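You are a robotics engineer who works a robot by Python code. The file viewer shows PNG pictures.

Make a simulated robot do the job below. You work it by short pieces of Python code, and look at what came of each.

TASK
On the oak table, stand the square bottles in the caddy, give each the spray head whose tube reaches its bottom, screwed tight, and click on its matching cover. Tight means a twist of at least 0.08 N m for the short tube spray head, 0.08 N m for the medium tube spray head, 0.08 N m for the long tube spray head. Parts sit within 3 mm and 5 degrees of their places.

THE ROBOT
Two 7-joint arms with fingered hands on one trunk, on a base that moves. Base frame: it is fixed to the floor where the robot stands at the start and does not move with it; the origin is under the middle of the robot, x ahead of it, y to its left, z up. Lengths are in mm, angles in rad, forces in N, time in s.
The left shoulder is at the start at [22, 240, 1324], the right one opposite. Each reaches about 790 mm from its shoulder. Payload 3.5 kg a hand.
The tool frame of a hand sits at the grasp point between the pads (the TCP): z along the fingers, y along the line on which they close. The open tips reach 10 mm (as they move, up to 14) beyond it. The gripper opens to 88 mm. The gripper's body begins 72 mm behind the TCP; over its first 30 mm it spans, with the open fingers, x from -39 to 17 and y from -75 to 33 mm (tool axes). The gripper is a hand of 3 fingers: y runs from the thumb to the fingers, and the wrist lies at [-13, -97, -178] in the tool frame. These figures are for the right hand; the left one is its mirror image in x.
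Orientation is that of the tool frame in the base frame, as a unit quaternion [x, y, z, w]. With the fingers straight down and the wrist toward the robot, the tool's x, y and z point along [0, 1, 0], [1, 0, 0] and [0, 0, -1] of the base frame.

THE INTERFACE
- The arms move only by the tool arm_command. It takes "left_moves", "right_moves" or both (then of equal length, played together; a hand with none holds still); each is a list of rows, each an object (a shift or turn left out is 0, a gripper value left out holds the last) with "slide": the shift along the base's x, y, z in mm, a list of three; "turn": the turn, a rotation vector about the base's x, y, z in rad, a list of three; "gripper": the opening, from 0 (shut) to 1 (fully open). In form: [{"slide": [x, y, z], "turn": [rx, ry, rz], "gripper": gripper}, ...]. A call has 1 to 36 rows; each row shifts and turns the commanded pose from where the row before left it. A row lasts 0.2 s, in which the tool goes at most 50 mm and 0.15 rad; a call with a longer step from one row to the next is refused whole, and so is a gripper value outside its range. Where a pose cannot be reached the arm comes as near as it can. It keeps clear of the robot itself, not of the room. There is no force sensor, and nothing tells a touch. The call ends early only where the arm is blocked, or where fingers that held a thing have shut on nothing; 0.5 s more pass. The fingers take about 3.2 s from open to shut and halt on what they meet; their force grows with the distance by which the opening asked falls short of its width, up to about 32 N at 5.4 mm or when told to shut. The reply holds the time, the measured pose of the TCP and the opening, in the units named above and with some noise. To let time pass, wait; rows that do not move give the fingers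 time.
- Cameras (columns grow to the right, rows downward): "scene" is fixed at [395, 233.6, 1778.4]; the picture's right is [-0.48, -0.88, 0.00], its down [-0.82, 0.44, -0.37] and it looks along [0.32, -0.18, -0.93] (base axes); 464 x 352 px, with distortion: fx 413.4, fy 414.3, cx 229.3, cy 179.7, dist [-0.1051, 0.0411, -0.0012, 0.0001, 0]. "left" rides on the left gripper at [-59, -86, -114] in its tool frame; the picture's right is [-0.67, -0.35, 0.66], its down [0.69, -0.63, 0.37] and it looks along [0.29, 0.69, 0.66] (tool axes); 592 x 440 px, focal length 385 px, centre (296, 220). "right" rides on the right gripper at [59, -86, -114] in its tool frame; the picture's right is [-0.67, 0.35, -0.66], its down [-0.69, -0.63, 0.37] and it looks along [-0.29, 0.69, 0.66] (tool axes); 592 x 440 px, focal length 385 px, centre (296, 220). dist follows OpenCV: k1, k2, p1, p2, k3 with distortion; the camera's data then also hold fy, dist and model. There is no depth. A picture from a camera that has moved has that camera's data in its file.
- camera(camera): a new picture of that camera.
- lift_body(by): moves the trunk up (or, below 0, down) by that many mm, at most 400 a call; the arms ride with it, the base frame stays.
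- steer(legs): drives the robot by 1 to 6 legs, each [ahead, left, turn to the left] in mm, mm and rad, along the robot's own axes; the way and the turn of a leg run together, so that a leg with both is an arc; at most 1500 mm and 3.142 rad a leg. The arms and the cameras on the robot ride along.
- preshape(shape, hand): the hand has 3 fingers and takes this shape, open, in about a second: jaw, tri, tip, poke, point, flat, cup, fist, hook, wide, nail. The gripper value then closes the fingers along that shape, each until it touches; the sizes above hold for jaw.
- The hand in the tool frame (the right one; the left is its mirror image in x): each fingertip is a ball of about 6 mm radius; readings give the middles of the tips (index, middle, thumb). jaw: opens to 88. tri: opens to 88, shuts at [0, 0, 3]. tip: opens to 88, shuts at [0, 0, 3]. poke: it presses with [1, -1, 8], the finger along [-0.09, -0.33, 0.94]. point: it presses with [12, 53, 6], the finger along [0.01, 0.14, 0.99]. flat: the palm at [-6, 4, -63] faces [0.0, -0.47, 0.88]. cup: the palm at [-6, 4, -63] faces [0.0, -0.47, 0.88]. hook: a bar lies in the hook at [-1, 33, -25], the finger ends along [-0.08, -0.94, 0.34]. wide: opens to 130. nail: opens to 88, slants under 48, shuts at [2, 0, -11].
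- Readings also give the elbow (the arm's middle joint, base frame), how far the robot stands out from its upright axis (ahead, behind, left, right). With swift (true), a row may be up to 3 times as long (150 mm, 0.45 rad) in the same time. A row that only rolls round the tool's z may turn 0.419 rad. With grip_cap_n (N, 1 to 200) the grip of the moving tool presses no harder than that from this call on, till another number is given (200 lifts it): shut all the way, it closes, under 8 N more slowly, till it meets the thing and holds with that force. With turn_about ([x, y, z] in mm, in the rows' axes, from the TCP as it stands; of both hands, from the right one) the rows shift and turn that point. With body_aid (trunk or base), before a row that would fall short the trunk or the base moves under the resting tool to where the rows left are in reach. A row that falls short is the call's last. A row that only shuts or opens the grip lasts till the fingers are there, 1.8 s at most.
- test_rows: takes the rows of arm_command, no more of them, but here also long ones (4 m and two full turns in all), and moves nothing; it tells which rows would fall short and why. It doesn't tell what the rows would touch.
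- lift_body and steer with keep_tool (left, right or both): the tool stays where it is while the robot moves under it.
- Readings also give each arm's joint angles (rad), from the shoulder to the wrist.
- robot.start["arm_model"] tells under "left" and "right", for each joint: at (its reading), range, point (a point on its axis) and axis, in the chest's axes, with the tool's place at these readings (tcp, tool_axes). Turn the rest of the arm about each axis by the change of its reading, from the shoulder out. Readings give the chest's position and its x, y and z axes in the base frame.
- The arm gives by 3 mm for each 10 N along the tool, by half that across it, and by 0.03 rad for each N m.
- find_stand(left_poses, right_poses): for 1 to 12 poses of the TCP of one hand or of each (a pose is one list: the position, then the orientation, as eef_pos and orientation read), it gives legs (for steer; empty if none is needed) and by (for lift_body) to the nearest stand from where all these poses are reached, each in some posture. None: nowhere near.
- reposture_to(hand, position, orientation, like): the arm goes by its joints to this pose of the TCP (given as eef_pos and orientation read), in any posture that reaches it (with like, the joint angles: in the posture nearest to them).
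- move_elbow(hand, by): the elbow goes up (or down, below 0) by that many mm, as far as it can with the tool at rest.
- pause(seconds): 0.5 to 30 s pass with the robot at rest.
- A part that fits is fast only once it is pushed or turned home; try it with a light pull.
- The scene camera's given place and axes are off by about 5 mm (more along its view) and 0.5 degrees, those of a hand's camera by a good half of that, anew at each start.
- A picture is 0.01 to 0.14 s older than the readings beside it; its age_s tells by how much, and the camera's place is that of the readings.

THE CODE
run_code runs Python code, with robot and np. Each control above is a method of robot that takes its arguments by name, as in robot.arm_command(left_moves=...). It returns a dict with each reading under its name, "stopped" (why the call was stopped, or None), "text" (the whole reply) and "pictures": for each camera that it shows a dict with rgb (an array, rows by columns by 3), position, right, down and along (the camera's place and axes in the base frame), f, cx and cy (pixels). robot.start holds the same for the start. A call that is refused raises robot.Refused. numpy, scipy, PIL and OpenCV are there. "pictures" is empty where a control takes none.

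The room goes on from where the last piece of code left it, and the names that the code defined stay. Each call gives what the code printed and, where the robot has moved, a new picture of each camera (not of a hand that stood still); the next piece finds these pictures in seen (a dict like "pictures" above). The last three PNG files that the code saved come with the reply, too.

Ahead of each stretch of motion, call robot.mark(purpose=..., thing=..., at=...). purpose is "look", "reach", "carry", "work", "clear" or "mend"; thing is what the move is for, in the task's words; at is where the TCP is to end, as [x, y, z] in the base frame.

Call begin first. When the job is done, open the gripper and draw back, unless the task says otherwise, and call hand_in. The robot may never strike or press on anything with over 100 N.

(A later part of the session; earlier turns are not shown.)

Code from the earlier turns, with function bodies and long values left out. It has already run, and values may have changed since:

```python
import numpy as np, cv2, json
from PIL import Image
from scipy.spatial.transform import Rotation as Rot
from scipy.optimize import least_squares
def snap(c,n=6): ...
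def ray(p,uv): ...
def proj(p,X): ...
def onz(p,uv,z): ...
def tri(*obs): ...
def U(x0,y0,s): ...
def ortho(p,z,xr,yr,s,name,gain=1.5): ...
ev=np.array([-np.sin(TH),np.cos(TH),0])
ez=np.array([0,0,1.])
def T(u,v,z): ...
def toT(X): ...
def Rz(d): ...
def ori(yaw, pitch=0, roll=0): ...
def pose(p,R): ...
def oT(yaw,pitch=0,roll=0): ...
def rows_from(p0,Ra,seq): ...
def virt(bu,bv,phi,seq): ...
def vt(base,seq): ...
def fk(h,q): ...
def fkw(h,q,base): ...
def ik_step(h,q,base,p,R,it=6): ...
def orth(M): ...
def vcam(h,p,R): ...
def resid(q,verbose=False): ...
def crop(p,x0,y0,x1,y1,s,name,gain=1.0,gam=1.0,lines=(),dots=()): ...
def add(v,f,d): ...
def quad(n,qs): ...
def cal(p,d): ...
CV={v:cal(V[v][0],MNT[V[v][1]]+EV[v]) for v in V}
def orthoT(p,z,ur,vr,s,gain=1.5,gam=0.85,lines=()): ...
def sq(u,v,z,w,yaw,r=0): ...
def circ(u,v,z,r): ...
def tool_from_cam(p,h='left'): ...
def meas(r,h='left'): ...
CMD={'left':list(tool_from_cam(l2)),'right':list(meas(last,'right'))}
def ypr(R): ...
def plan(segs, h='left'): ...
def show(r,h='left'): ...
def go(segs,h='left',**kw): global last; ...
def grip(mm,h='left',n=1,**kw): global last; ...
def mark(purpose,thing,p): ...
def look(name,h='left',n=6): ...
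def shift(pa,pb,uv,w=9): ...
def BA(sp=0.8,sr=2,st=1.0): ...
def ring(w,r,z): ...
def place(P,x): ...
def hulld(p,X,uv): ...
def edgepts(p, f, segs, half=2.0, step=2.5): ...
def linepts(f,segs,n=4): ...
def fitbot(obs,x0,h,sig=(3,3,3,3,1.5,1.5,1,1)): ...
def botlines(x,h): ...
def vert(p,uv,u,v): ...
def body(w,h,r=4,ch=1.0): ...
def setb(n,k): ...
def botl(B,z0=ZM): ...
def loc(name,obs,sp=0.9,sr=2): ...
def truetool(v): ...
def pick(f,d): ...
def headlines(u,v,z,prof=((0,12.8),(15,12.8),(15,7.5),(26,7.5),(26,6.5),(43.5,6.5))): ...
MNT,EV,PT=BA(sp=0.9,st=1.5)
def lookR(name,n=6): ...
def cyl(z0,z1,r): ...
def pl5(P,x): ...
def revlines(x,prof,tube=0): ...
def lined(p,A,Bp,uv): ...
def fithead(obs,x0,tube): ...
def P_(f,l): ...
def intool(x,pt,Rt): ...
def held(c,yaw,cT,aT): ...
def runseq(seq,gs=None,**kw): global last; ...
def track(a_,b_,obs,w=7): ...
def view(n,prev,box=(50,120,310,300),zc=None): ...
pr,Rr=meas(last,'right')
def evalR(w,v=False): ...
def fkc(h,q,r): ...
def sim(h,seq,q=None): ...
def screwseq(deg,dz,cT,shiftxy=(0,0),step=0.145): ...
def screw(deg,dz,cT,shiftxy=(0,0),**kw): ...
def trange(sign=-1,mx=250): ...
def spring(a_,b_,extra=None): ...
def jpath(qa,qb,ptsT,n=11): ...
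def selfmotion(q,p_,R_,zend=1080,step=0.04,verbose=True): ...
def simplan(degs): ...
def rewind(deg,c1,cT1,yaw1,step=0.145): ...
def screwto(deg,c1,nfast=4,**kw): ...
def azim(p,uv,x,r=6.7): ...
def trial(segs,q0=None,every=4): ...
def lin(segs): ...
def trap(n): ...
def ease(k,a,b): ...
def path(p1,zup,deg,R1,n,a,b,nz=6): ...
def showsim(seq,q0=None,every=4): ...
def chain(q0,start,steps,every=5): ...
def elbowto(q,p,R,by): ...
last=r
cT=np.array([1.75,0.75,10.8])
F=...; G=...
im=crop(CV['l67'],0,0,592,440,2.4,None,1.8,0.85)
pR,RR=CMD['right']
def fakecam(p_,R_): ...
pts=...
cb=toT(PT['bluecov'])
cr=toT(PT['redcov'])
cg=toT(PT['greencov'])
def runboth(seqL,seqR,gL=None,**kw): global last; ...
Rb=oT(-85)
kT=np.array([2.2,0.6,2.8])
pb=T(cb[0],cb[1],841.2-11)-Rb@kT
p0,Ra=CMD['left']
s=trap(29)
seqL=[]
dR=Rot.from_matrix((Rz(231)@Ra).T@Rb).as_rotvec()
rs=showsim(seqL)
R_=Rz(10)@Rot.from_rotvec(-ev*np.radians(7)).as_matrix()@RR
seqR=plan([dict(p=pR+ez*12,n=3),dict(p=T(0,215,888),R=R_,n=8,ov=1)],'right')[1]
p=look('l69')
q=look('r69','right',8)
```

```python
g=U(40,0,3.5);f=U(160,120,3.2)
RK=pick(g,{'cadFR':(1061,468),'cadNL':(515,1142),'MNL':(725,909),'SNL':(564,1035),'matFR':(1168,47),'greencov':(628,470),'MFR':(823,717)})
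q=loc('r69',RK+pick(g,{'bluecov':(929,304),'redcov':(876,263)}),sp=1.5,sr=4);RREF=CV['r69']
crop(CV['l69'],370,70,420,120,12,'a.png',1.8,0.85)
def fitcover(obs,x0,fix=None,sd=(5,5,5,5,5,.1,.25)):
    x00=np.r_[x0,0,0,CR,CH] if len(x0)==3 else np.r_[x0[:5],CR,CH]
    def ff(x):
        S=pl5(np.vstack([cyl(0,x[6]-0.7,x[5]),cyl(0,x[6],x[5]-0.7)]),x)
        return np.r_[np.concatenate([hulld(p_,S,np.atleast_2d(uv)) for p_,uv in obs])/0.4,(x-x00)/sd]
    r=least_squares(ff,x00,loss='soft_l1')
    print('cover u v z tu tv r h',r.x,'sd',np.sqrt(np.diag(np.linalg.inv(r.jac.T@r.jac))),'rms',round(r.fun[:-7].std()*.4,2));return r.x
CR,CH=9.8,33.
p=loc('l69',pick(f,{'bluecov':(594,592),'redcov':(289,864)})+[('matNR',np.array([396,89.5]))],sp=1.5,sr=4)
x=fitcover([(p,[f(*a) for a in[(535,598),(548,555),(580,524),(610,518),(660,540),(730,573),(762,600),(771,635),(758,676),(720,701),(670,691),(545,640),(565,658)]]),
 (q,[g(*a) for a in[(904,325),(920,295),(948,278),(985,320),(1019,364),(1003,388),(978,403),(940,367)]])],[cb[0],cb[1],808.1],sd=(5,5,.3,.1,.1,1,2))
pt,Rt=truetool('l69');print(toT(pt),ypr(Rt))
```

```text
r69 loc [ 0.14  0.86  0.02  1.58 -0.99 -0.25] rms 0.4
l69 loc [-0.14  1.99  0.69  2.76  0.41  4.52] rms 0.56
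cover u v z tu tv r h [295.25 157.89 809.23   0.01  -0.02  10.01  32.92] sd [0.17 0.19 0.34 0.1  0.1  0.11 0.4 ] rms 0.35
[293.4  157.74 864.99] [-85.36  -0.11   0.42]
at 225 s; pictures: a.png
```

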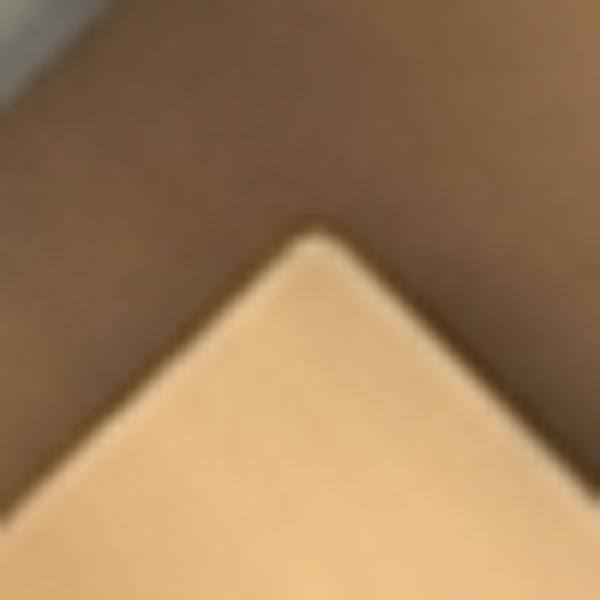

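```python
CR=9.95;CMD['left']=[pt,CMD['left'][1]]
kT=np.array([1.9,0.6,2.8]);pb=T(x[0],x[1],x[2]+33-11.5)-Rb@kT
go([dict(p=pb,n=6,g=28)])
grip(0,grip_cap_n=14)
p=look('l70');q=lookR('r70')
crop(p,220,200,420,400,6,'a.png',1.8,0.85)
crop(q,260,30,370,140,11,'b.png',2.0,0.8)
```

```text
t 226.5 stopped None | T [292.31 158.81 833.3 ] ypr [-84.92  -0.13   0.39] | cmd [293.31 158.32 833.53] [-85.  -0.   0.] | w 27.9
  tips [[-4.9, 20.5, 2.8], [9.0, 20.3, 3.5], [-0.1, -21.1, 2.6]] q [0.888, 1.014, -1.459, 1.035, 2.327, -0.405, -0.752] elbow [ 172.94  449.4  1186.  ] chest [164.4, 114.8, 1280.4]
t 227.8 stopped None | T [292.35 158.9  833.3 ] ypr [-84.92  -0.13   0.39] | cmd [293.31 158.32 833.53] [-85.  -0.   0.] | w 11.9
  tips [[-5.6, 11.7, 3.1], [10.4, 11.6, 2.3], [-0.8, -11.9, 2.2]] q [0.888, 1.016, -1.461, 1.035, 2.327, -0.403, -0.75] elbow [ 172.94  449.4  1186.  ] chest [164.4, 114.8, 1280.4]
right cam drift px {'cadFR': (0.1, -0.2), 'cadNL': (0.1, -0.3), 'MNL': (0.1, -0.1), 'SNL': (0.1, -0.1), 'matFR': (-0.0, 0.1), 'greencov': (0.0, -0.0), 'MFR': (-0.0, -0.2)}
at 228 s; pictures: scene, left, a.png, b.png
```

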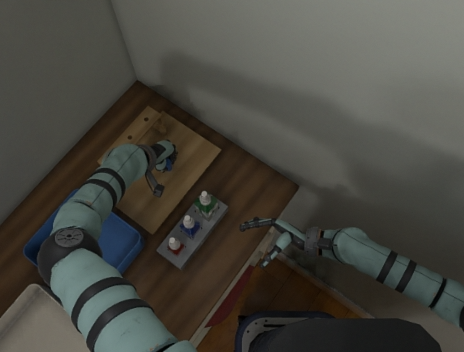

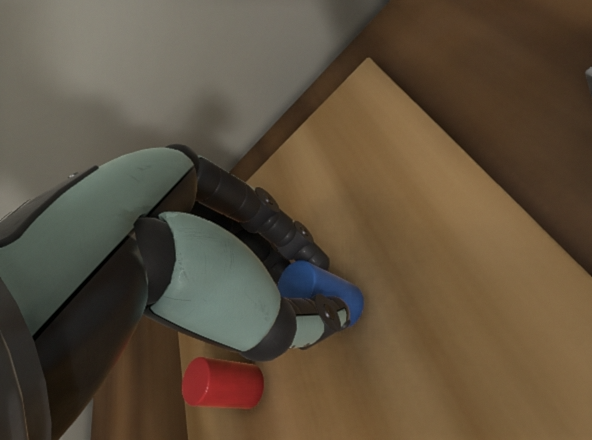

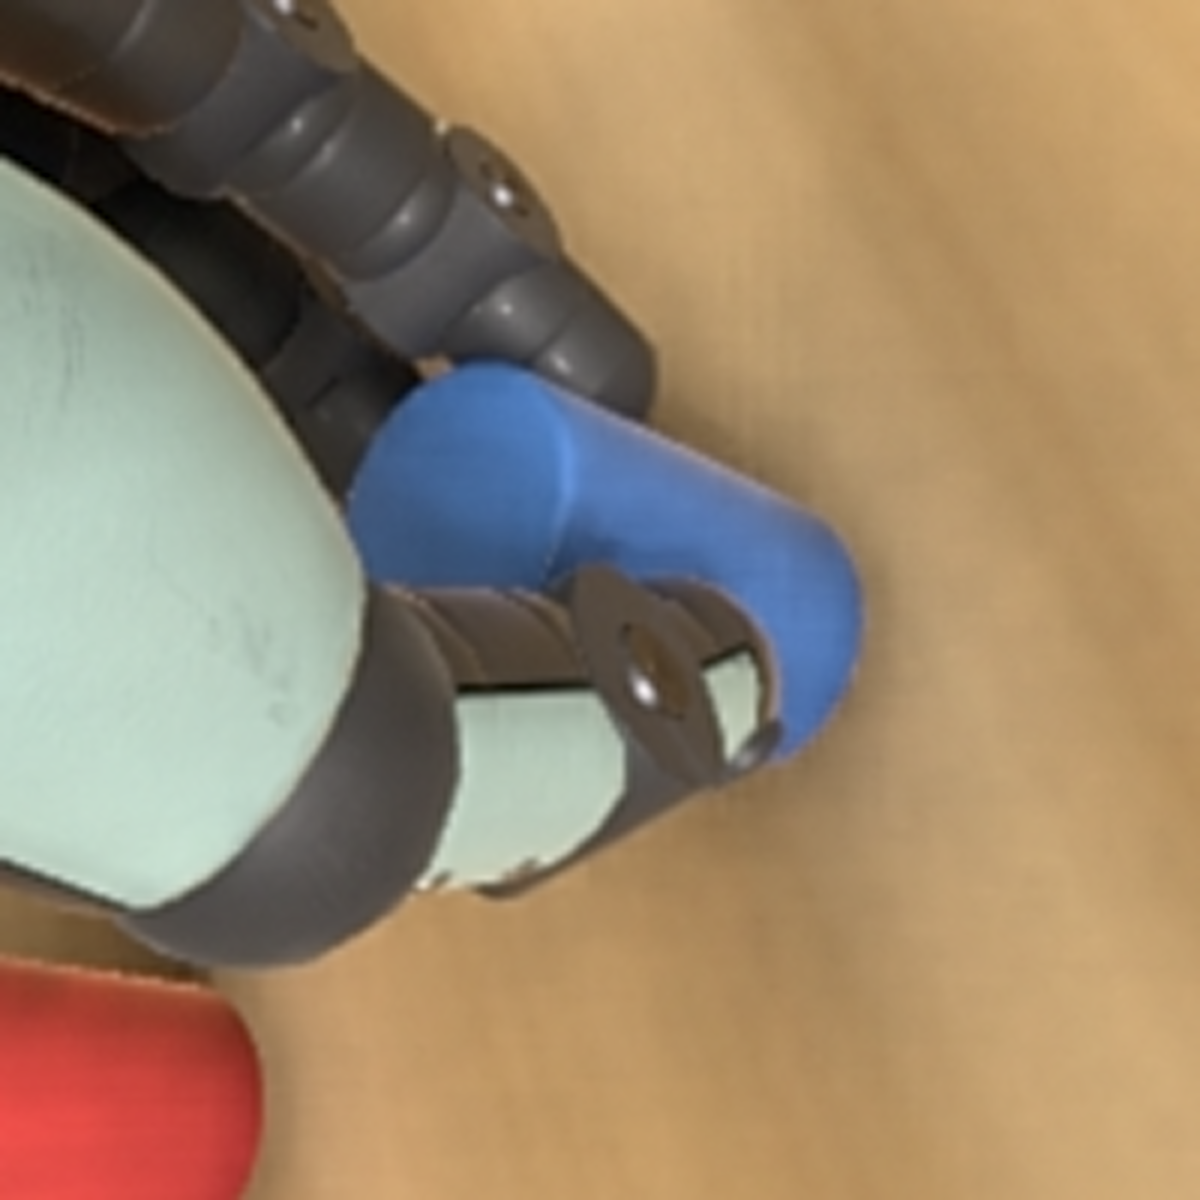

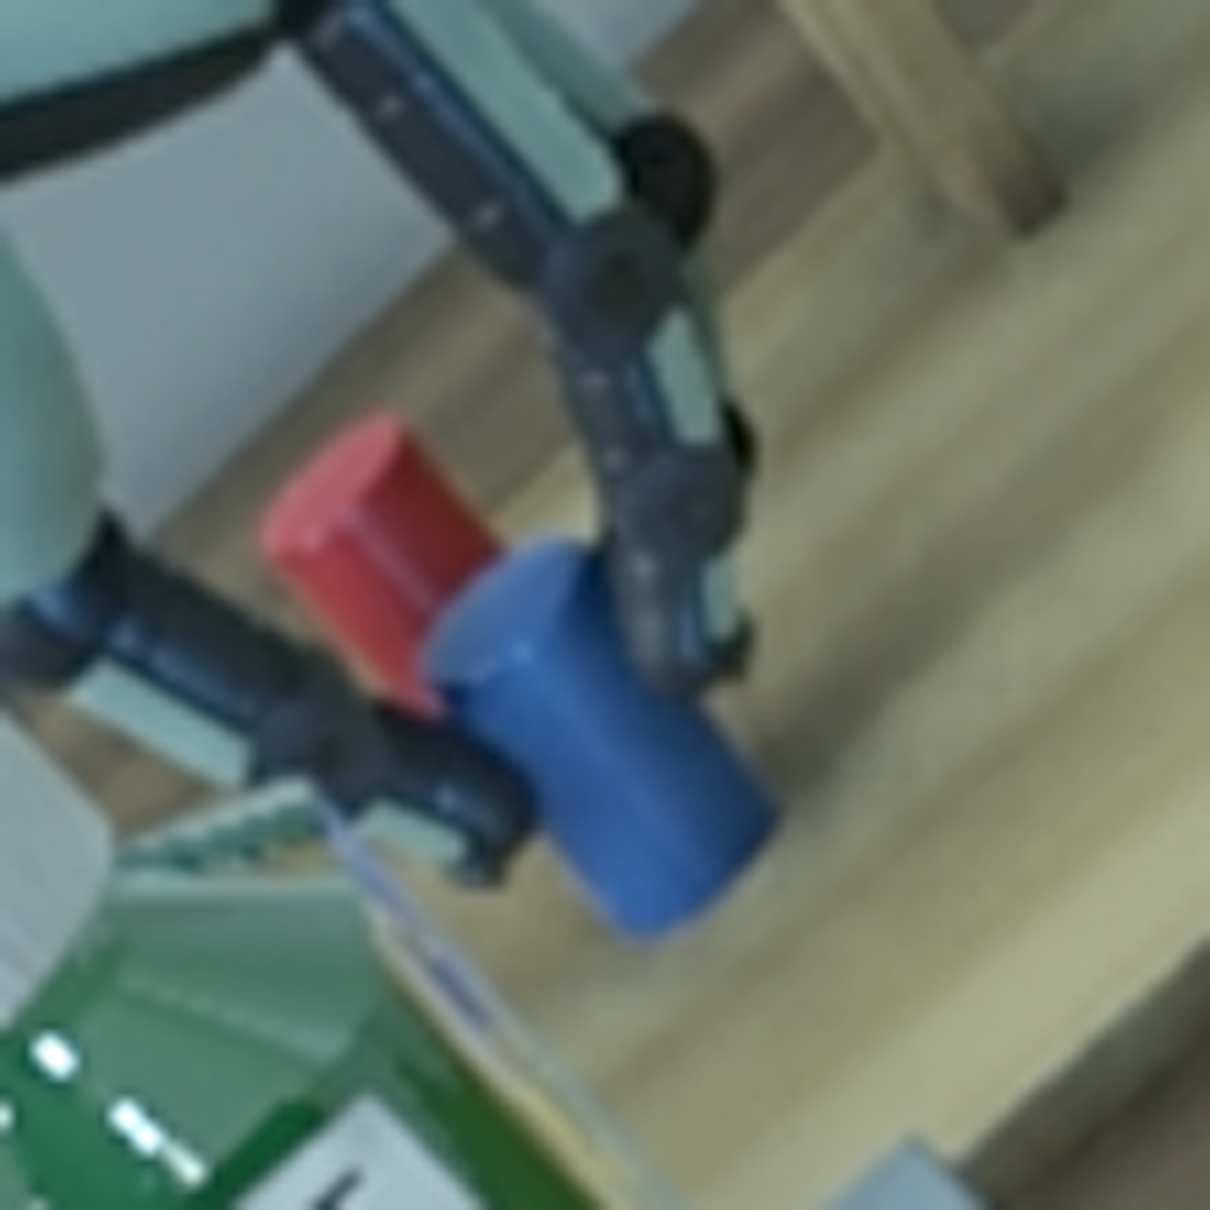

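```python
cT=np.array([1.9,0.6,24.3]);p0=CMD['left'][0]
for yb in(-112,-120,-128):
    R1=oT(yb);p1=T(143,255.4,936)-R1@cT
    segs=[dict(p=p0+ez*(p1[2]+3-p0[2]),n=9),dict(p=p1,R=R1,n=11,ov=6)]
    rs=sim('left',plan(segs)[1]);print(yb,rs[-1],max(o[0][5] for o in rs))
    if max(o[0][5] for o in rs)<-0.35 and rs[-1][0][5]<-0.4: break
mark('carry','blue cover',p1-ez*36)
go(segs)
p=look('l71');q=lookR('r71')
def lm(c_): print({k:tuple(np.ravel(proj(c_,v)).round().astype(int).tolist()) for k,v in PT.items() if 0<np.ravel(proj(c_,v))[0]<592 and 0<np.ravel(proj(c_,v))[1]<440 and 'neck' not in k and k[0] not in 'ht'})
LM=lambda:[np.array([PT[k] for k in PT if 'neck' not in k and k[0] not in 'ht'])]
crop(p,220,200,560,440,4.2,'a.png',1.8,0.85,dots=LM());lm(p)
crop(q,90,70,250,230,8,'b.png',2.0,0.8)
```

```text
-112 (array([ 1.08,  1.59, -1.66,  2.01,  2.08, -0.38, -0.69]), array([ 180.54,  565.53, 1318.21]), array([ 189.56,  341.73, 1138.16])) -0.3819271155202777
-120 (array([ 0.99,  1.57, -1.53,  1.96,  2.26, -0.53, -0.9 ]), array([ 181.3 ,  566.  , 1307.15]), array([ 201.13,  334.41, 1138.16])) -0.4063363788885902
t 231.2 stopped None | T [141.08 257.51 960.5 ] ypr [-120.     -0.25    0.56] | cmd [141.65 256.87 960.3 ] [-120.   -0.   -0.] | w 11.6
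  tips [[-5.6, 11.7, 3.1], [8.5, 12.5, 4.2], [-0.5, -13.2, 2.0]] q [1.023, 1.573, -1.573, 1.974, 2.229, -0.499, -0.883] elbow [ 180.31  569.35 1311.7 ] chest [163.7, 115.4, 1280.5]
right cam drift px {'cadFR': (0.4, -0.2), 'cadNL': (0.1, -0.2), 'MNL': (0.1, 0.2), 'SNL': (0.5, -0.2), 'matFR': (-0.2, -0.2), 'greencov': (0.3, 0.0), 'MFR': (0.1, -0.3)}
{'LFL': (378, 344), 'LFR': (334, 319), 'LNL': (401, 286), 'LNR': (356, 268), 'MFL': (459, 383), 'MFR': (405, 354), 'MNL': (481, 324), 'MNR': (426, 301), 'SFL': (562, 435), 'SFR': (497, 399), 'SNL': (584, 374), 'SNR': (517, 345), 'cadFR': (315, 329), 'cadNR': (350, 247), 'cadNRb': (369, 258), 'matNR': (240, 318)}
at 231 s; pictures: scene, left, a.png, b.png
```

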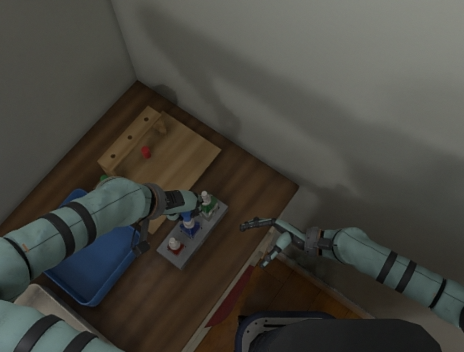

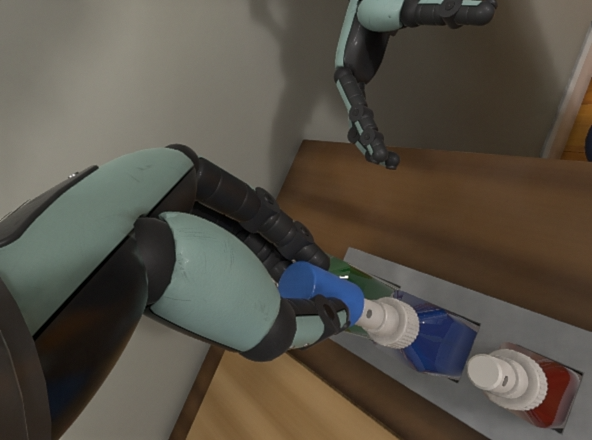

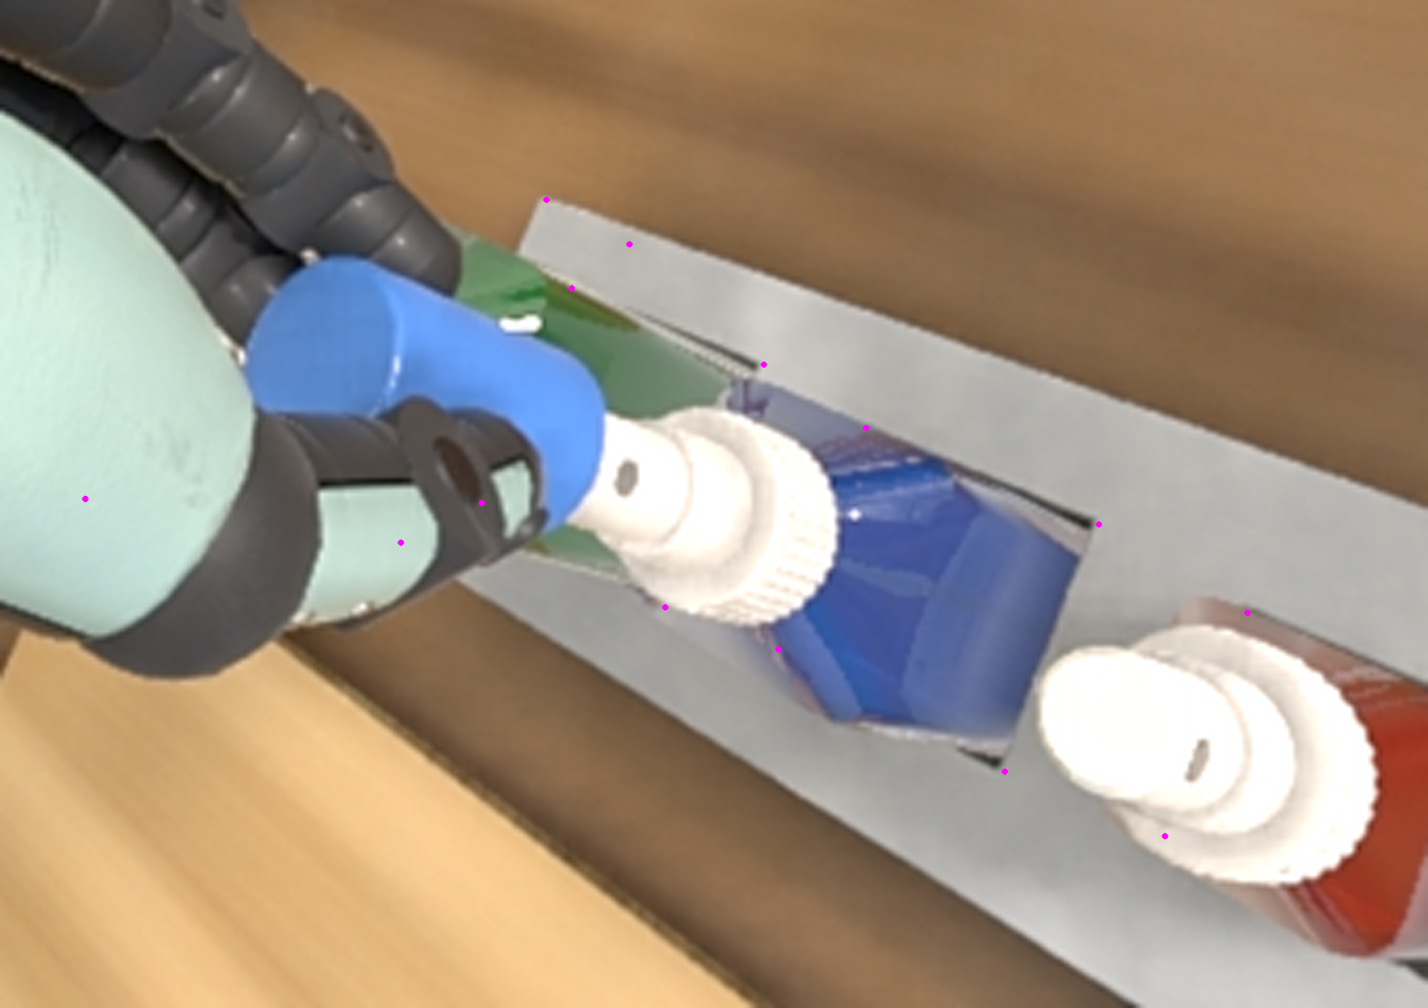

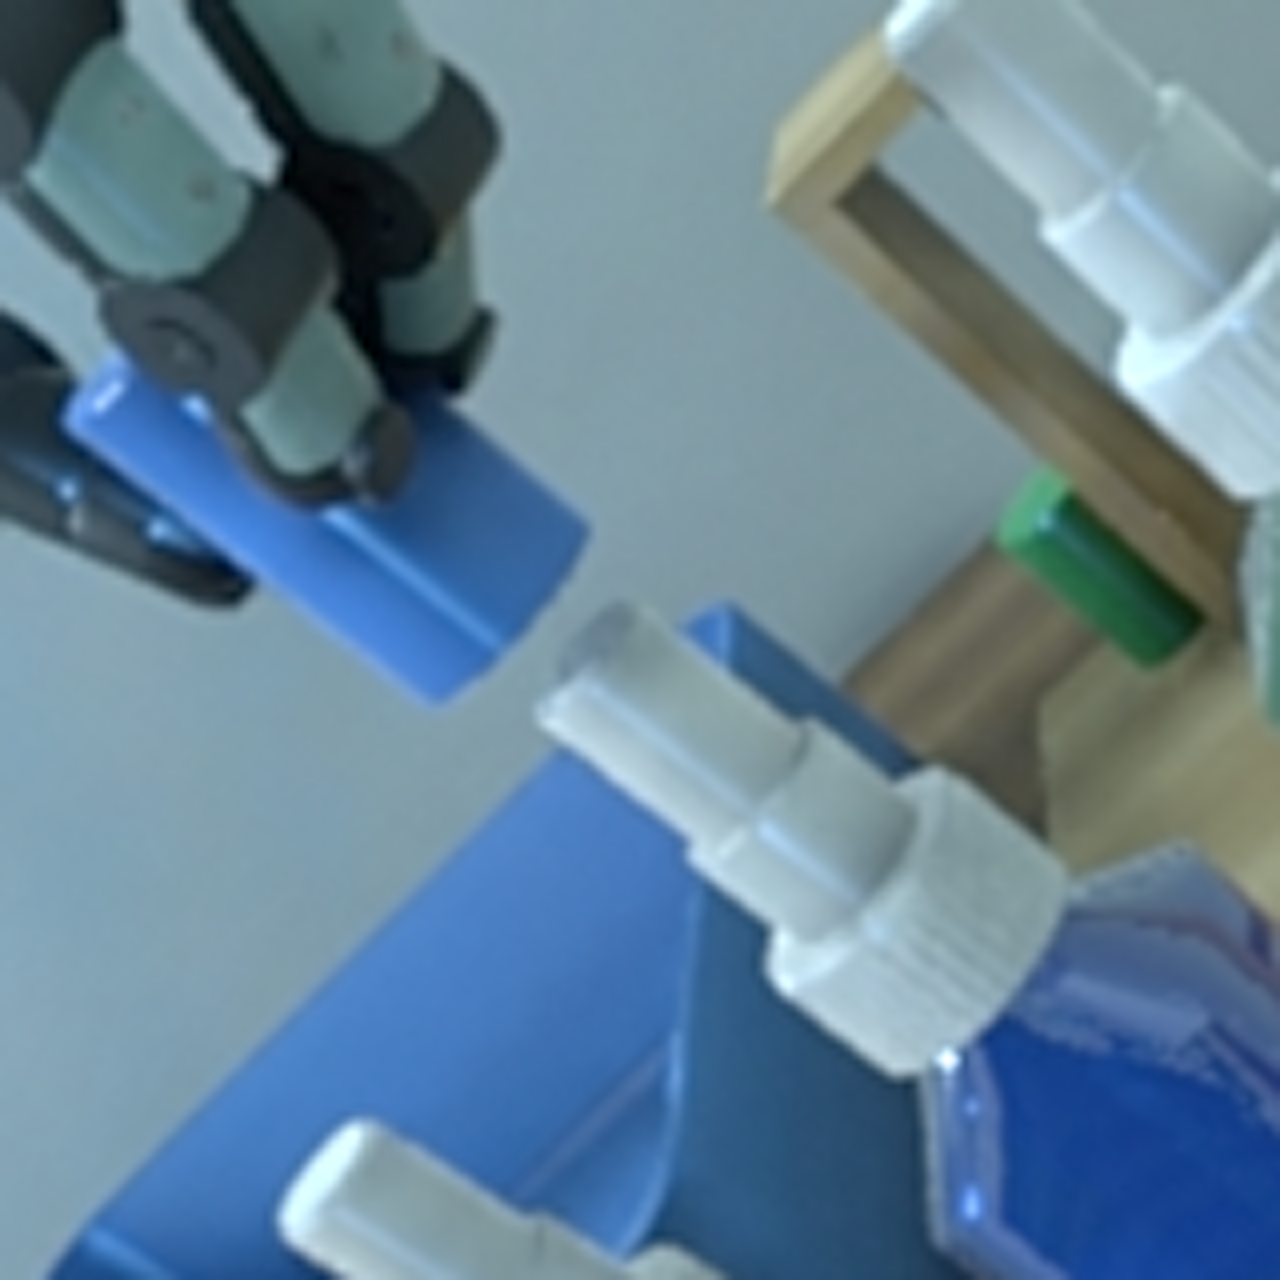

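```python
f=U(220,200,4.2);g=U(90,70,8)
p=loc('l71',pick(f,{'cadNR':(544,197),'LNL':(761,363),'MNL':(1097,520),'MFL':(1001,771)}),sp=1.5,sr=4);q=CV['r71']
xc=fitcover([(p,[f(*a) for a in[(246,360),(268,305),(305,267),(350,256),(400,276),(470,308),(560,350),(595,383),(605,425),(596,475),(568,515)]]),
 (q,[g(*a) for a in[(63,420),(100,370),(130,487),(280,598),(380,670),(435,705),(490,668),(550,600),(590,528),(540,478),(470,421)]])],[143,255.4,936])
xh=fithead([('collar',p,[f(*a) for a in[(710,407),(760,423),(805,450),(835,500),(832,560),(800,608),(750,626),(690,610),(640,582)]]),('act',p,[f(*a) for a in[(620,416),(645,426),(575,524),(595,533)]]),
 ('collar',q,[g(*a) for a in[(768,970),(810,1018),(860,1055),(900,1076),(990,1018),(1045,940),(1066,880),(1010,820),(945,770)]]),('act',q,[g(*a) for a in[(535,715),(600,770),(670,822),(640,606),(720,665),(780,712),(575,645)]])],[143,255.4,885.5],68)
pt,Rt=truetool('l71');cT,aT=intool(xc,pt,Rt);top=np.ravel(pl5([0,0,43.5],xh));print(toT(pt),ypr(Rt),cT,np.degrees(aT[:2]),'head top',toT(top))
```

```text
l71 loc [ 0.49  0.37  0.52 -0.26  0.02 -0.47] rms 0.24
cover u v z tu tv r h [142.75 256.37 935.55  -0.18  -0.86  10.05  33.2 ] sd [0.14 0.18 0.14 0.67 0.37 0.08 0.21] rms 0.23
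head u v z tu tv rc ra L [143.4  255.83 885.36   0.23  -0.09  12.05   6.55  68.  ] sd [0.13 0.16 0.16 0.39 0.32 0.09 0.08 0.6 ] rms 0.34
[141.09 257.8  959.46] [-119.84   -0.27    0.54] [ 1.93  0.53 23.93] [ 0.31 -0.  ] head top [143.33 255.65 928.86]
at 231 s; pictures: none, as the robot has not moved
```

```python
def lower(pt,Rt,yaw,c1,n=9):
    c0=pt+Rt@cT;w0=Rot.from_matrix(held(c0,yaw,cT,aT)[1]@Rt.T).as_rotvec() if yaw is not None else None
    if w0 is None:
        a_=Rt@aT;w=np.cross(a_,-ez);w0=w/np.linalg.norm(w)*np.arctan2(np.linalg.norm(w),a_@-ez)
    seq=[]
    for k in range(1,n+1):
        a=ease(k,0,3);b=ease(k,1,n);R=Rot.from_rotvec(w0*a).as_matrix()@Rt
        seq.append((c0+(c1-c0)*[1,1,0]*a+ez*(c1[2]-c0[2])*b-R@cT,R))
    CMD['left']=[pt,Rt];return seq
cB=T(143.37,255.75,899.4)
runseq(lower(pt,Rt,None,cB,10))
p=look('l72');q=lookR('r72')
crop(p,220,200,560,440,4.2,'a.png',1.8,0.85,dots=LM());lm(p)
crop(q,120,100,260,240,9,'b.png',2.0,0.8,lines=revlines([*toT(cB),0,0],((0,10),(33,10))))
```

```text
t 233.4 stopped None | T [142.24 255.52 923.7 ] ypr [-119.89    0.13   -0.34] | cmd [142.07 257.11 923.34] [-119.84    0.     -0.31] | w 11.6
  tips [[-5.5, 10.9, 3.5], [8.5, 12.5, 4.2], [-0.5, -13.2, 2.0]] q [0.972, 1.496, -1.595, 1.89, 2.292, -0.456, -1.005] elbow [ 186.83  553.89 1293.9 ] chest [163.7, 115.6, 1279.8]
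right cam drift px {'cadFR': (0.1, -0.2), 'cadNL': (0.1, -0.5), 'MNL': (-0.2, 0.8), 'SNL': (0.3, 0.0), 'matFR': (-0.2, -0.0), 'greencov': (0.1, -0.0), 'MFR': (0.1, -0.3)}
{'LFL': (349, 337), 'LFR': (305, 311), 'LNL': (376, 274), 'LNR': (329, 255), 'MFL': (433, 379), 'MFR': (377, 347), 'MNL': (459, 313), 'MNR': (401, 289), 'SFL': (546, 436), 'SFR': (474, 396), 'SNL': (571, 367), 'SNR': (497, 336), 'cadFR': (285, 321), 'cadNR': (324, 233), 'cadNRb': (346, 246), 'matNR': (212, 312)}
at 233 s; pictures: scene, left, a.png, b.png
```

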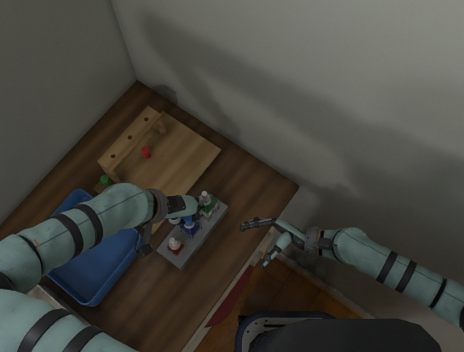

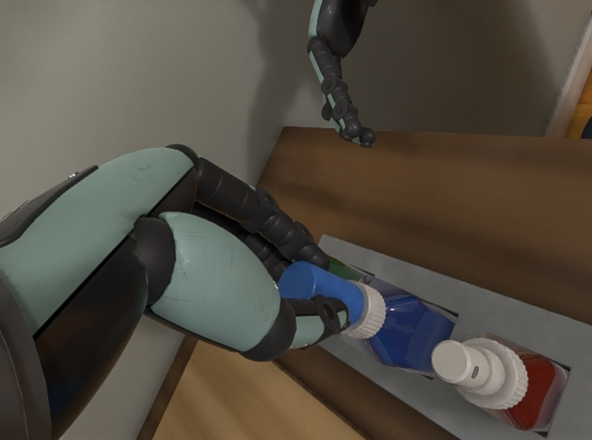

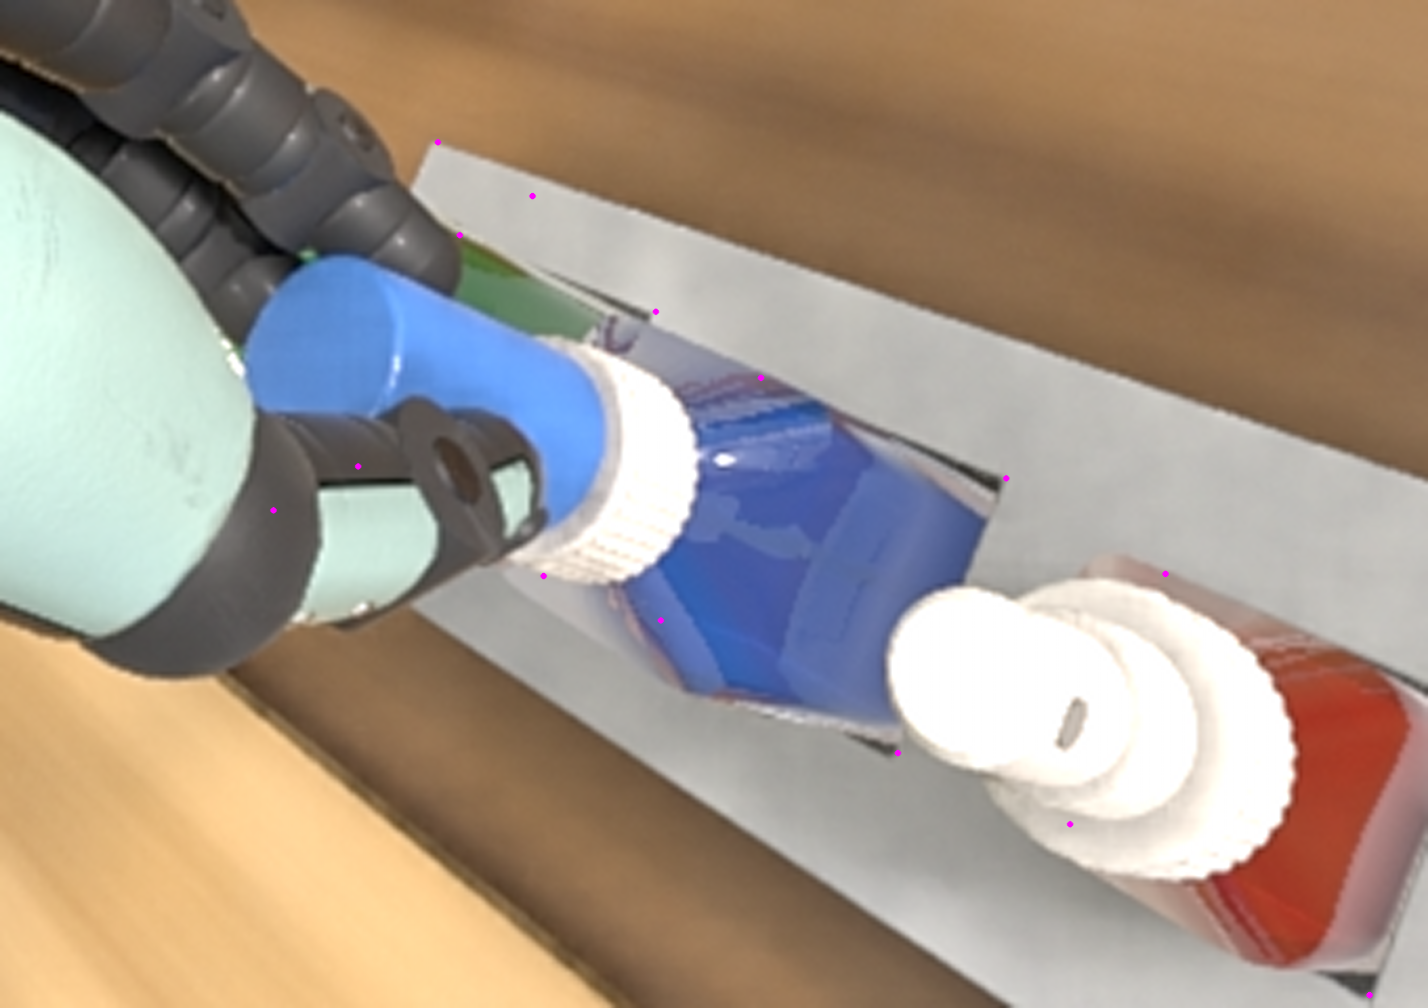

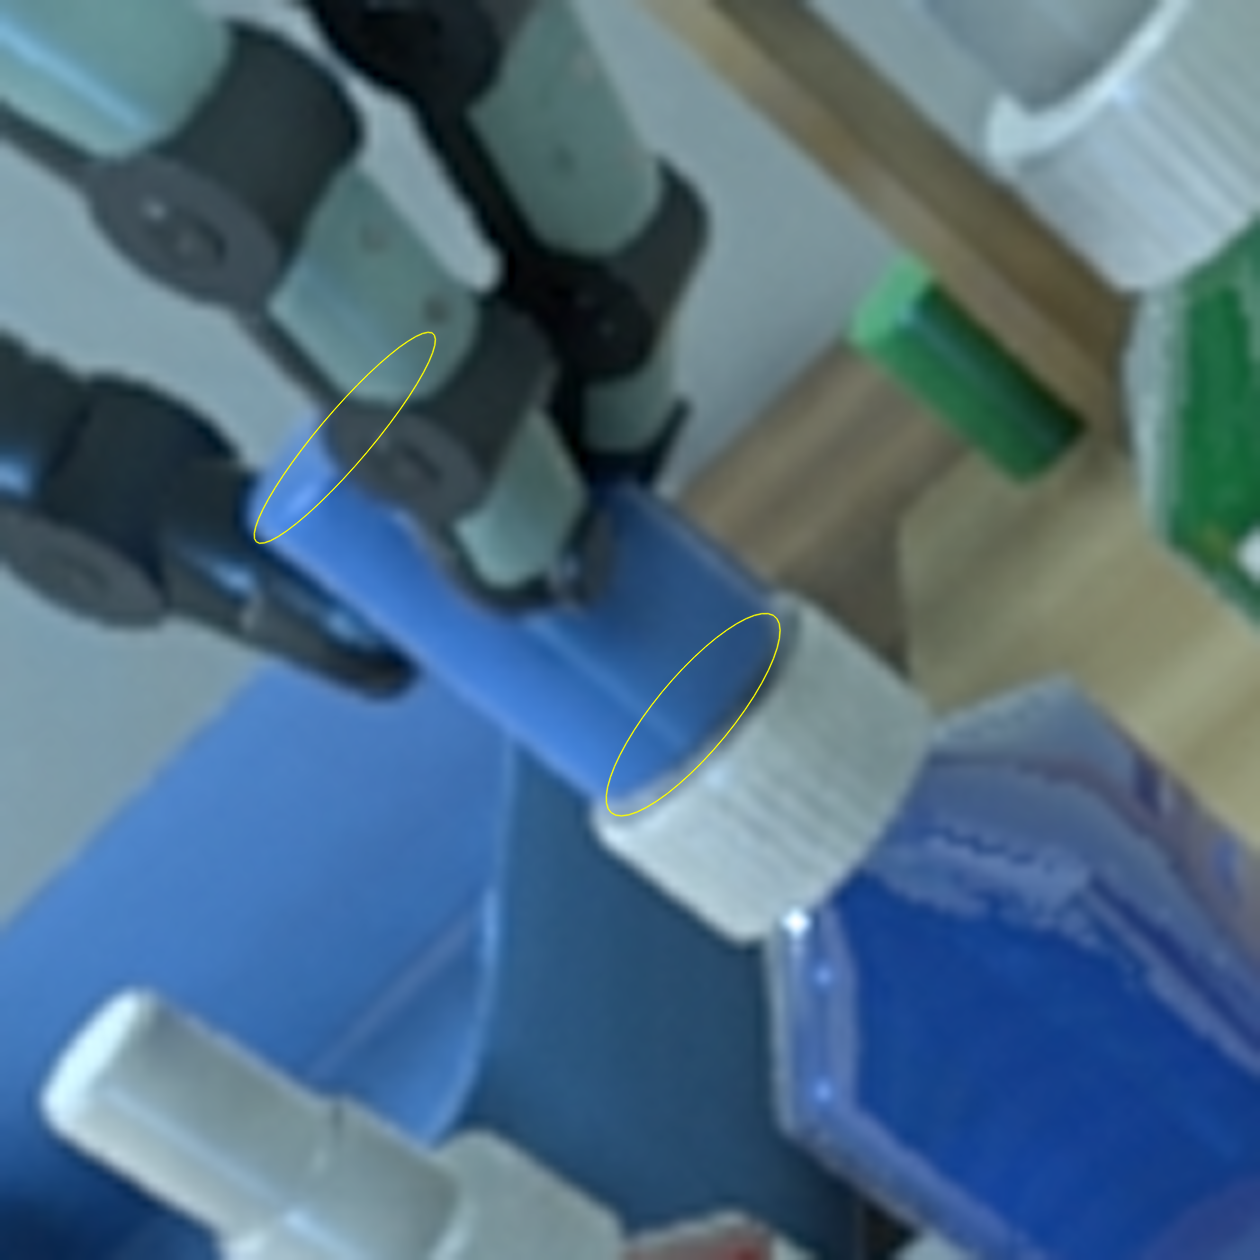

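```python
mark('work','blue cover',CMD['left'][0]-ez*1)
p0,Ra=CMD['left'];pseat=p0.copy()
runseq([(p0-ez*d,Ra) for d in(0.5,1.5,3,4.5,6,6)],[0]*6,grip_cap_n=20)
p=look('l73');q=lookR('r73')
Image.fromarray(np.hstack([crop(CV[k],260,230,420,370,5,None,1.6,0.85) for k in('l72','l73')])).save('a.png')
Image.fromarray(np.hstack([crop(CV[k],135,120,245,230,7,None,2,0.8,lines=revlines([*toT(cB),0,0],((0,10),(33,10)))) for k in('r72','r73')])).save('b.png')
_=spring('l72','l73',[[(320,240),(460,310),(570,360),(560,440),(320,400)]])
```

```text
t 234.9 stopped None | T [141.23 258.76 922.4 ] ypr [-119.89    0.24   -0.22] | cmd [142.07 257.11 917.34] [-119.84    0.     -0.31] | w 11.3
  tips [[-3.2, 11.0, 3.1], [9.6, 11.9, 3.0], [-0.4, -11.5, 2.0]] q [0.96, 1.491, -1.587, 1.881, 2.297, -0.452, -1.018] elbow [ 184.04  552.66 1288.  ] chest [161.9, 114.3, 1280.2]
right cam drift px {'cadFR': (0.5, -0.6), 'cadNL': (0.7, -1.1), 'MNL': (0.3, 0.2), 'SNL': (0.7, -0.5), 'matFR': (0.1, -0.2), 'greencov': (0.2, -0.2), 'MFR': (0.5, -1.0)}
l72 l73 24 shift mm [-0.05 -0.89 -2.22] rot mrad [7.14 4.73 1.12] sd 0.35 => twist about -0.037 N m; med res 0.10713286439325032
at 235 s; pictures: scene, a.png, b.png
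```

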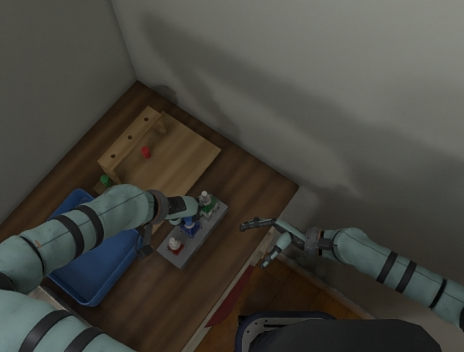

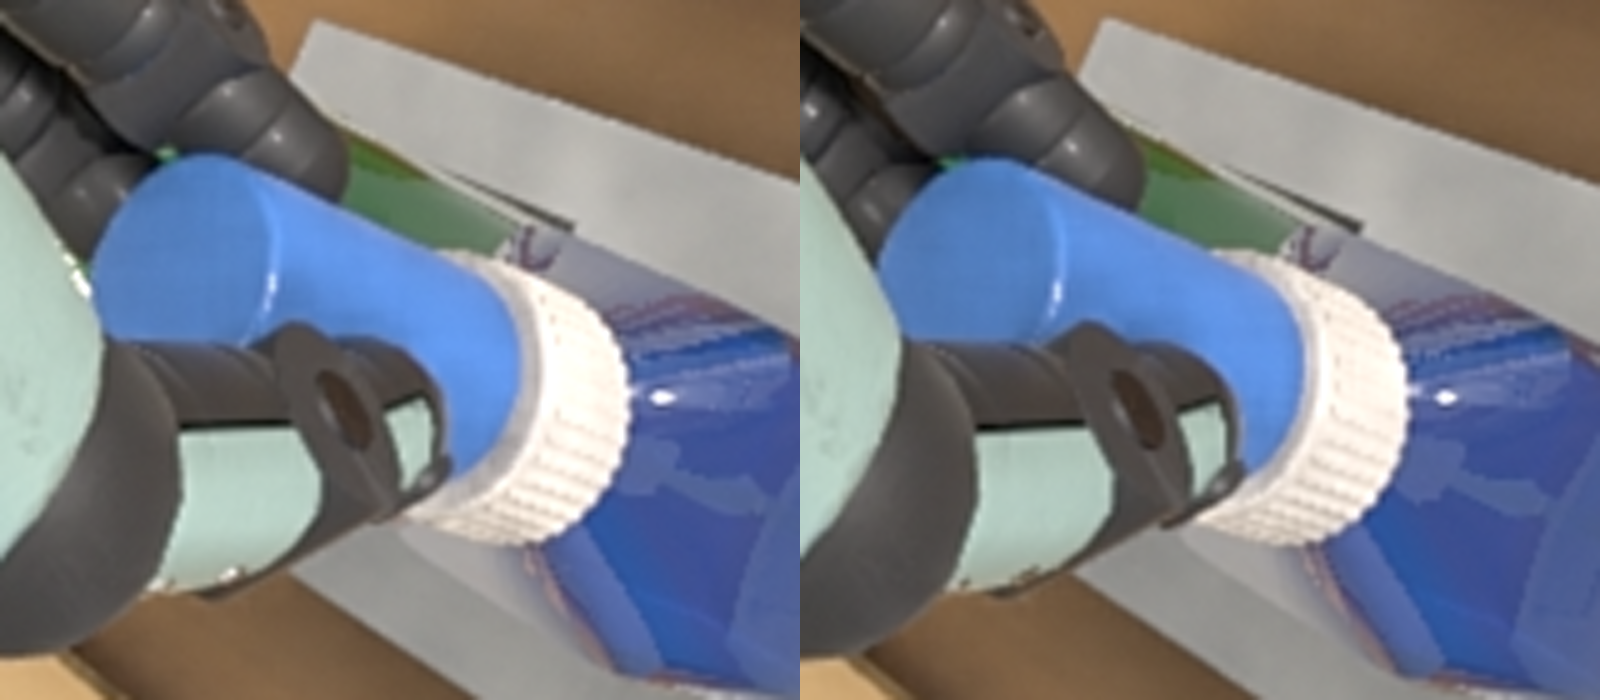

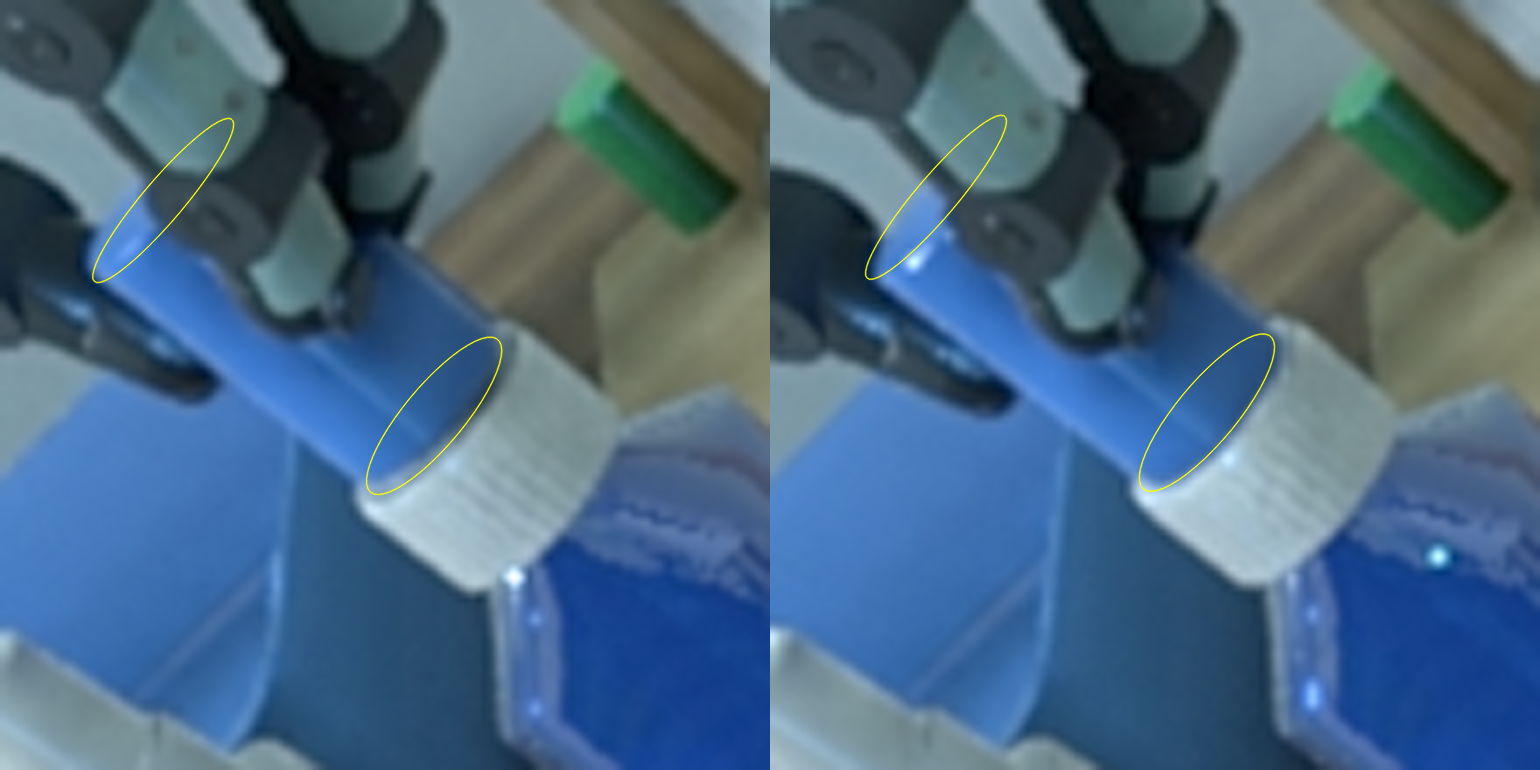

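```python
runseq([(pseat+ez*d,Ra) for d in(-4,-1,1.5,3)])
p=look('l74');q=lookR('r74')
Image.fromarray(np.hstack([crop(CV[k],260,230,420,370,5,None,1.6,0.85) for k in('l73','l74')])).save('a.png')
Image.fromarray(np.hstack([crop(CV[k],135,120,295,280,5,None,2,0.8,lines=revlines([*toT(cB),0,0],((0,10),(33,10)))) for k in('r73','r74')])).save('b.png')
```

```text
t 235.9 stopped None | T [141.98 257.3  926.8 ] ypr [-119.89    0.13   -0.34] | cmd [142.07 257.11 926.34] [-119.84    0.     -0.31] | w 11.2
  tips [[-3.2, 11.0, 3.1], [9.6, 11.9, 3.0], [0.3, -13.0, 1.4]] q [0.97, 1.504, -1.588, 1.897, 2.29, -0.461, -1.0] elbow [ 181.6   555.47 1293.8 ] chest [162.7, 115.2, 1280.6]
right cam drift px {'cadFR': (0.0, -0.2), 'cadNL': (0.2, -0.7), 'MNL': (-0.2, 0.9), 'SNL': (0.2, 0.2), 'matFR': (-0.0, 0.1), 'greencov': (0.1, -0.1), 'MFR': (-0.2, 0.5)}
at 236 s; pictures: scene, left, a.png, b.png
```

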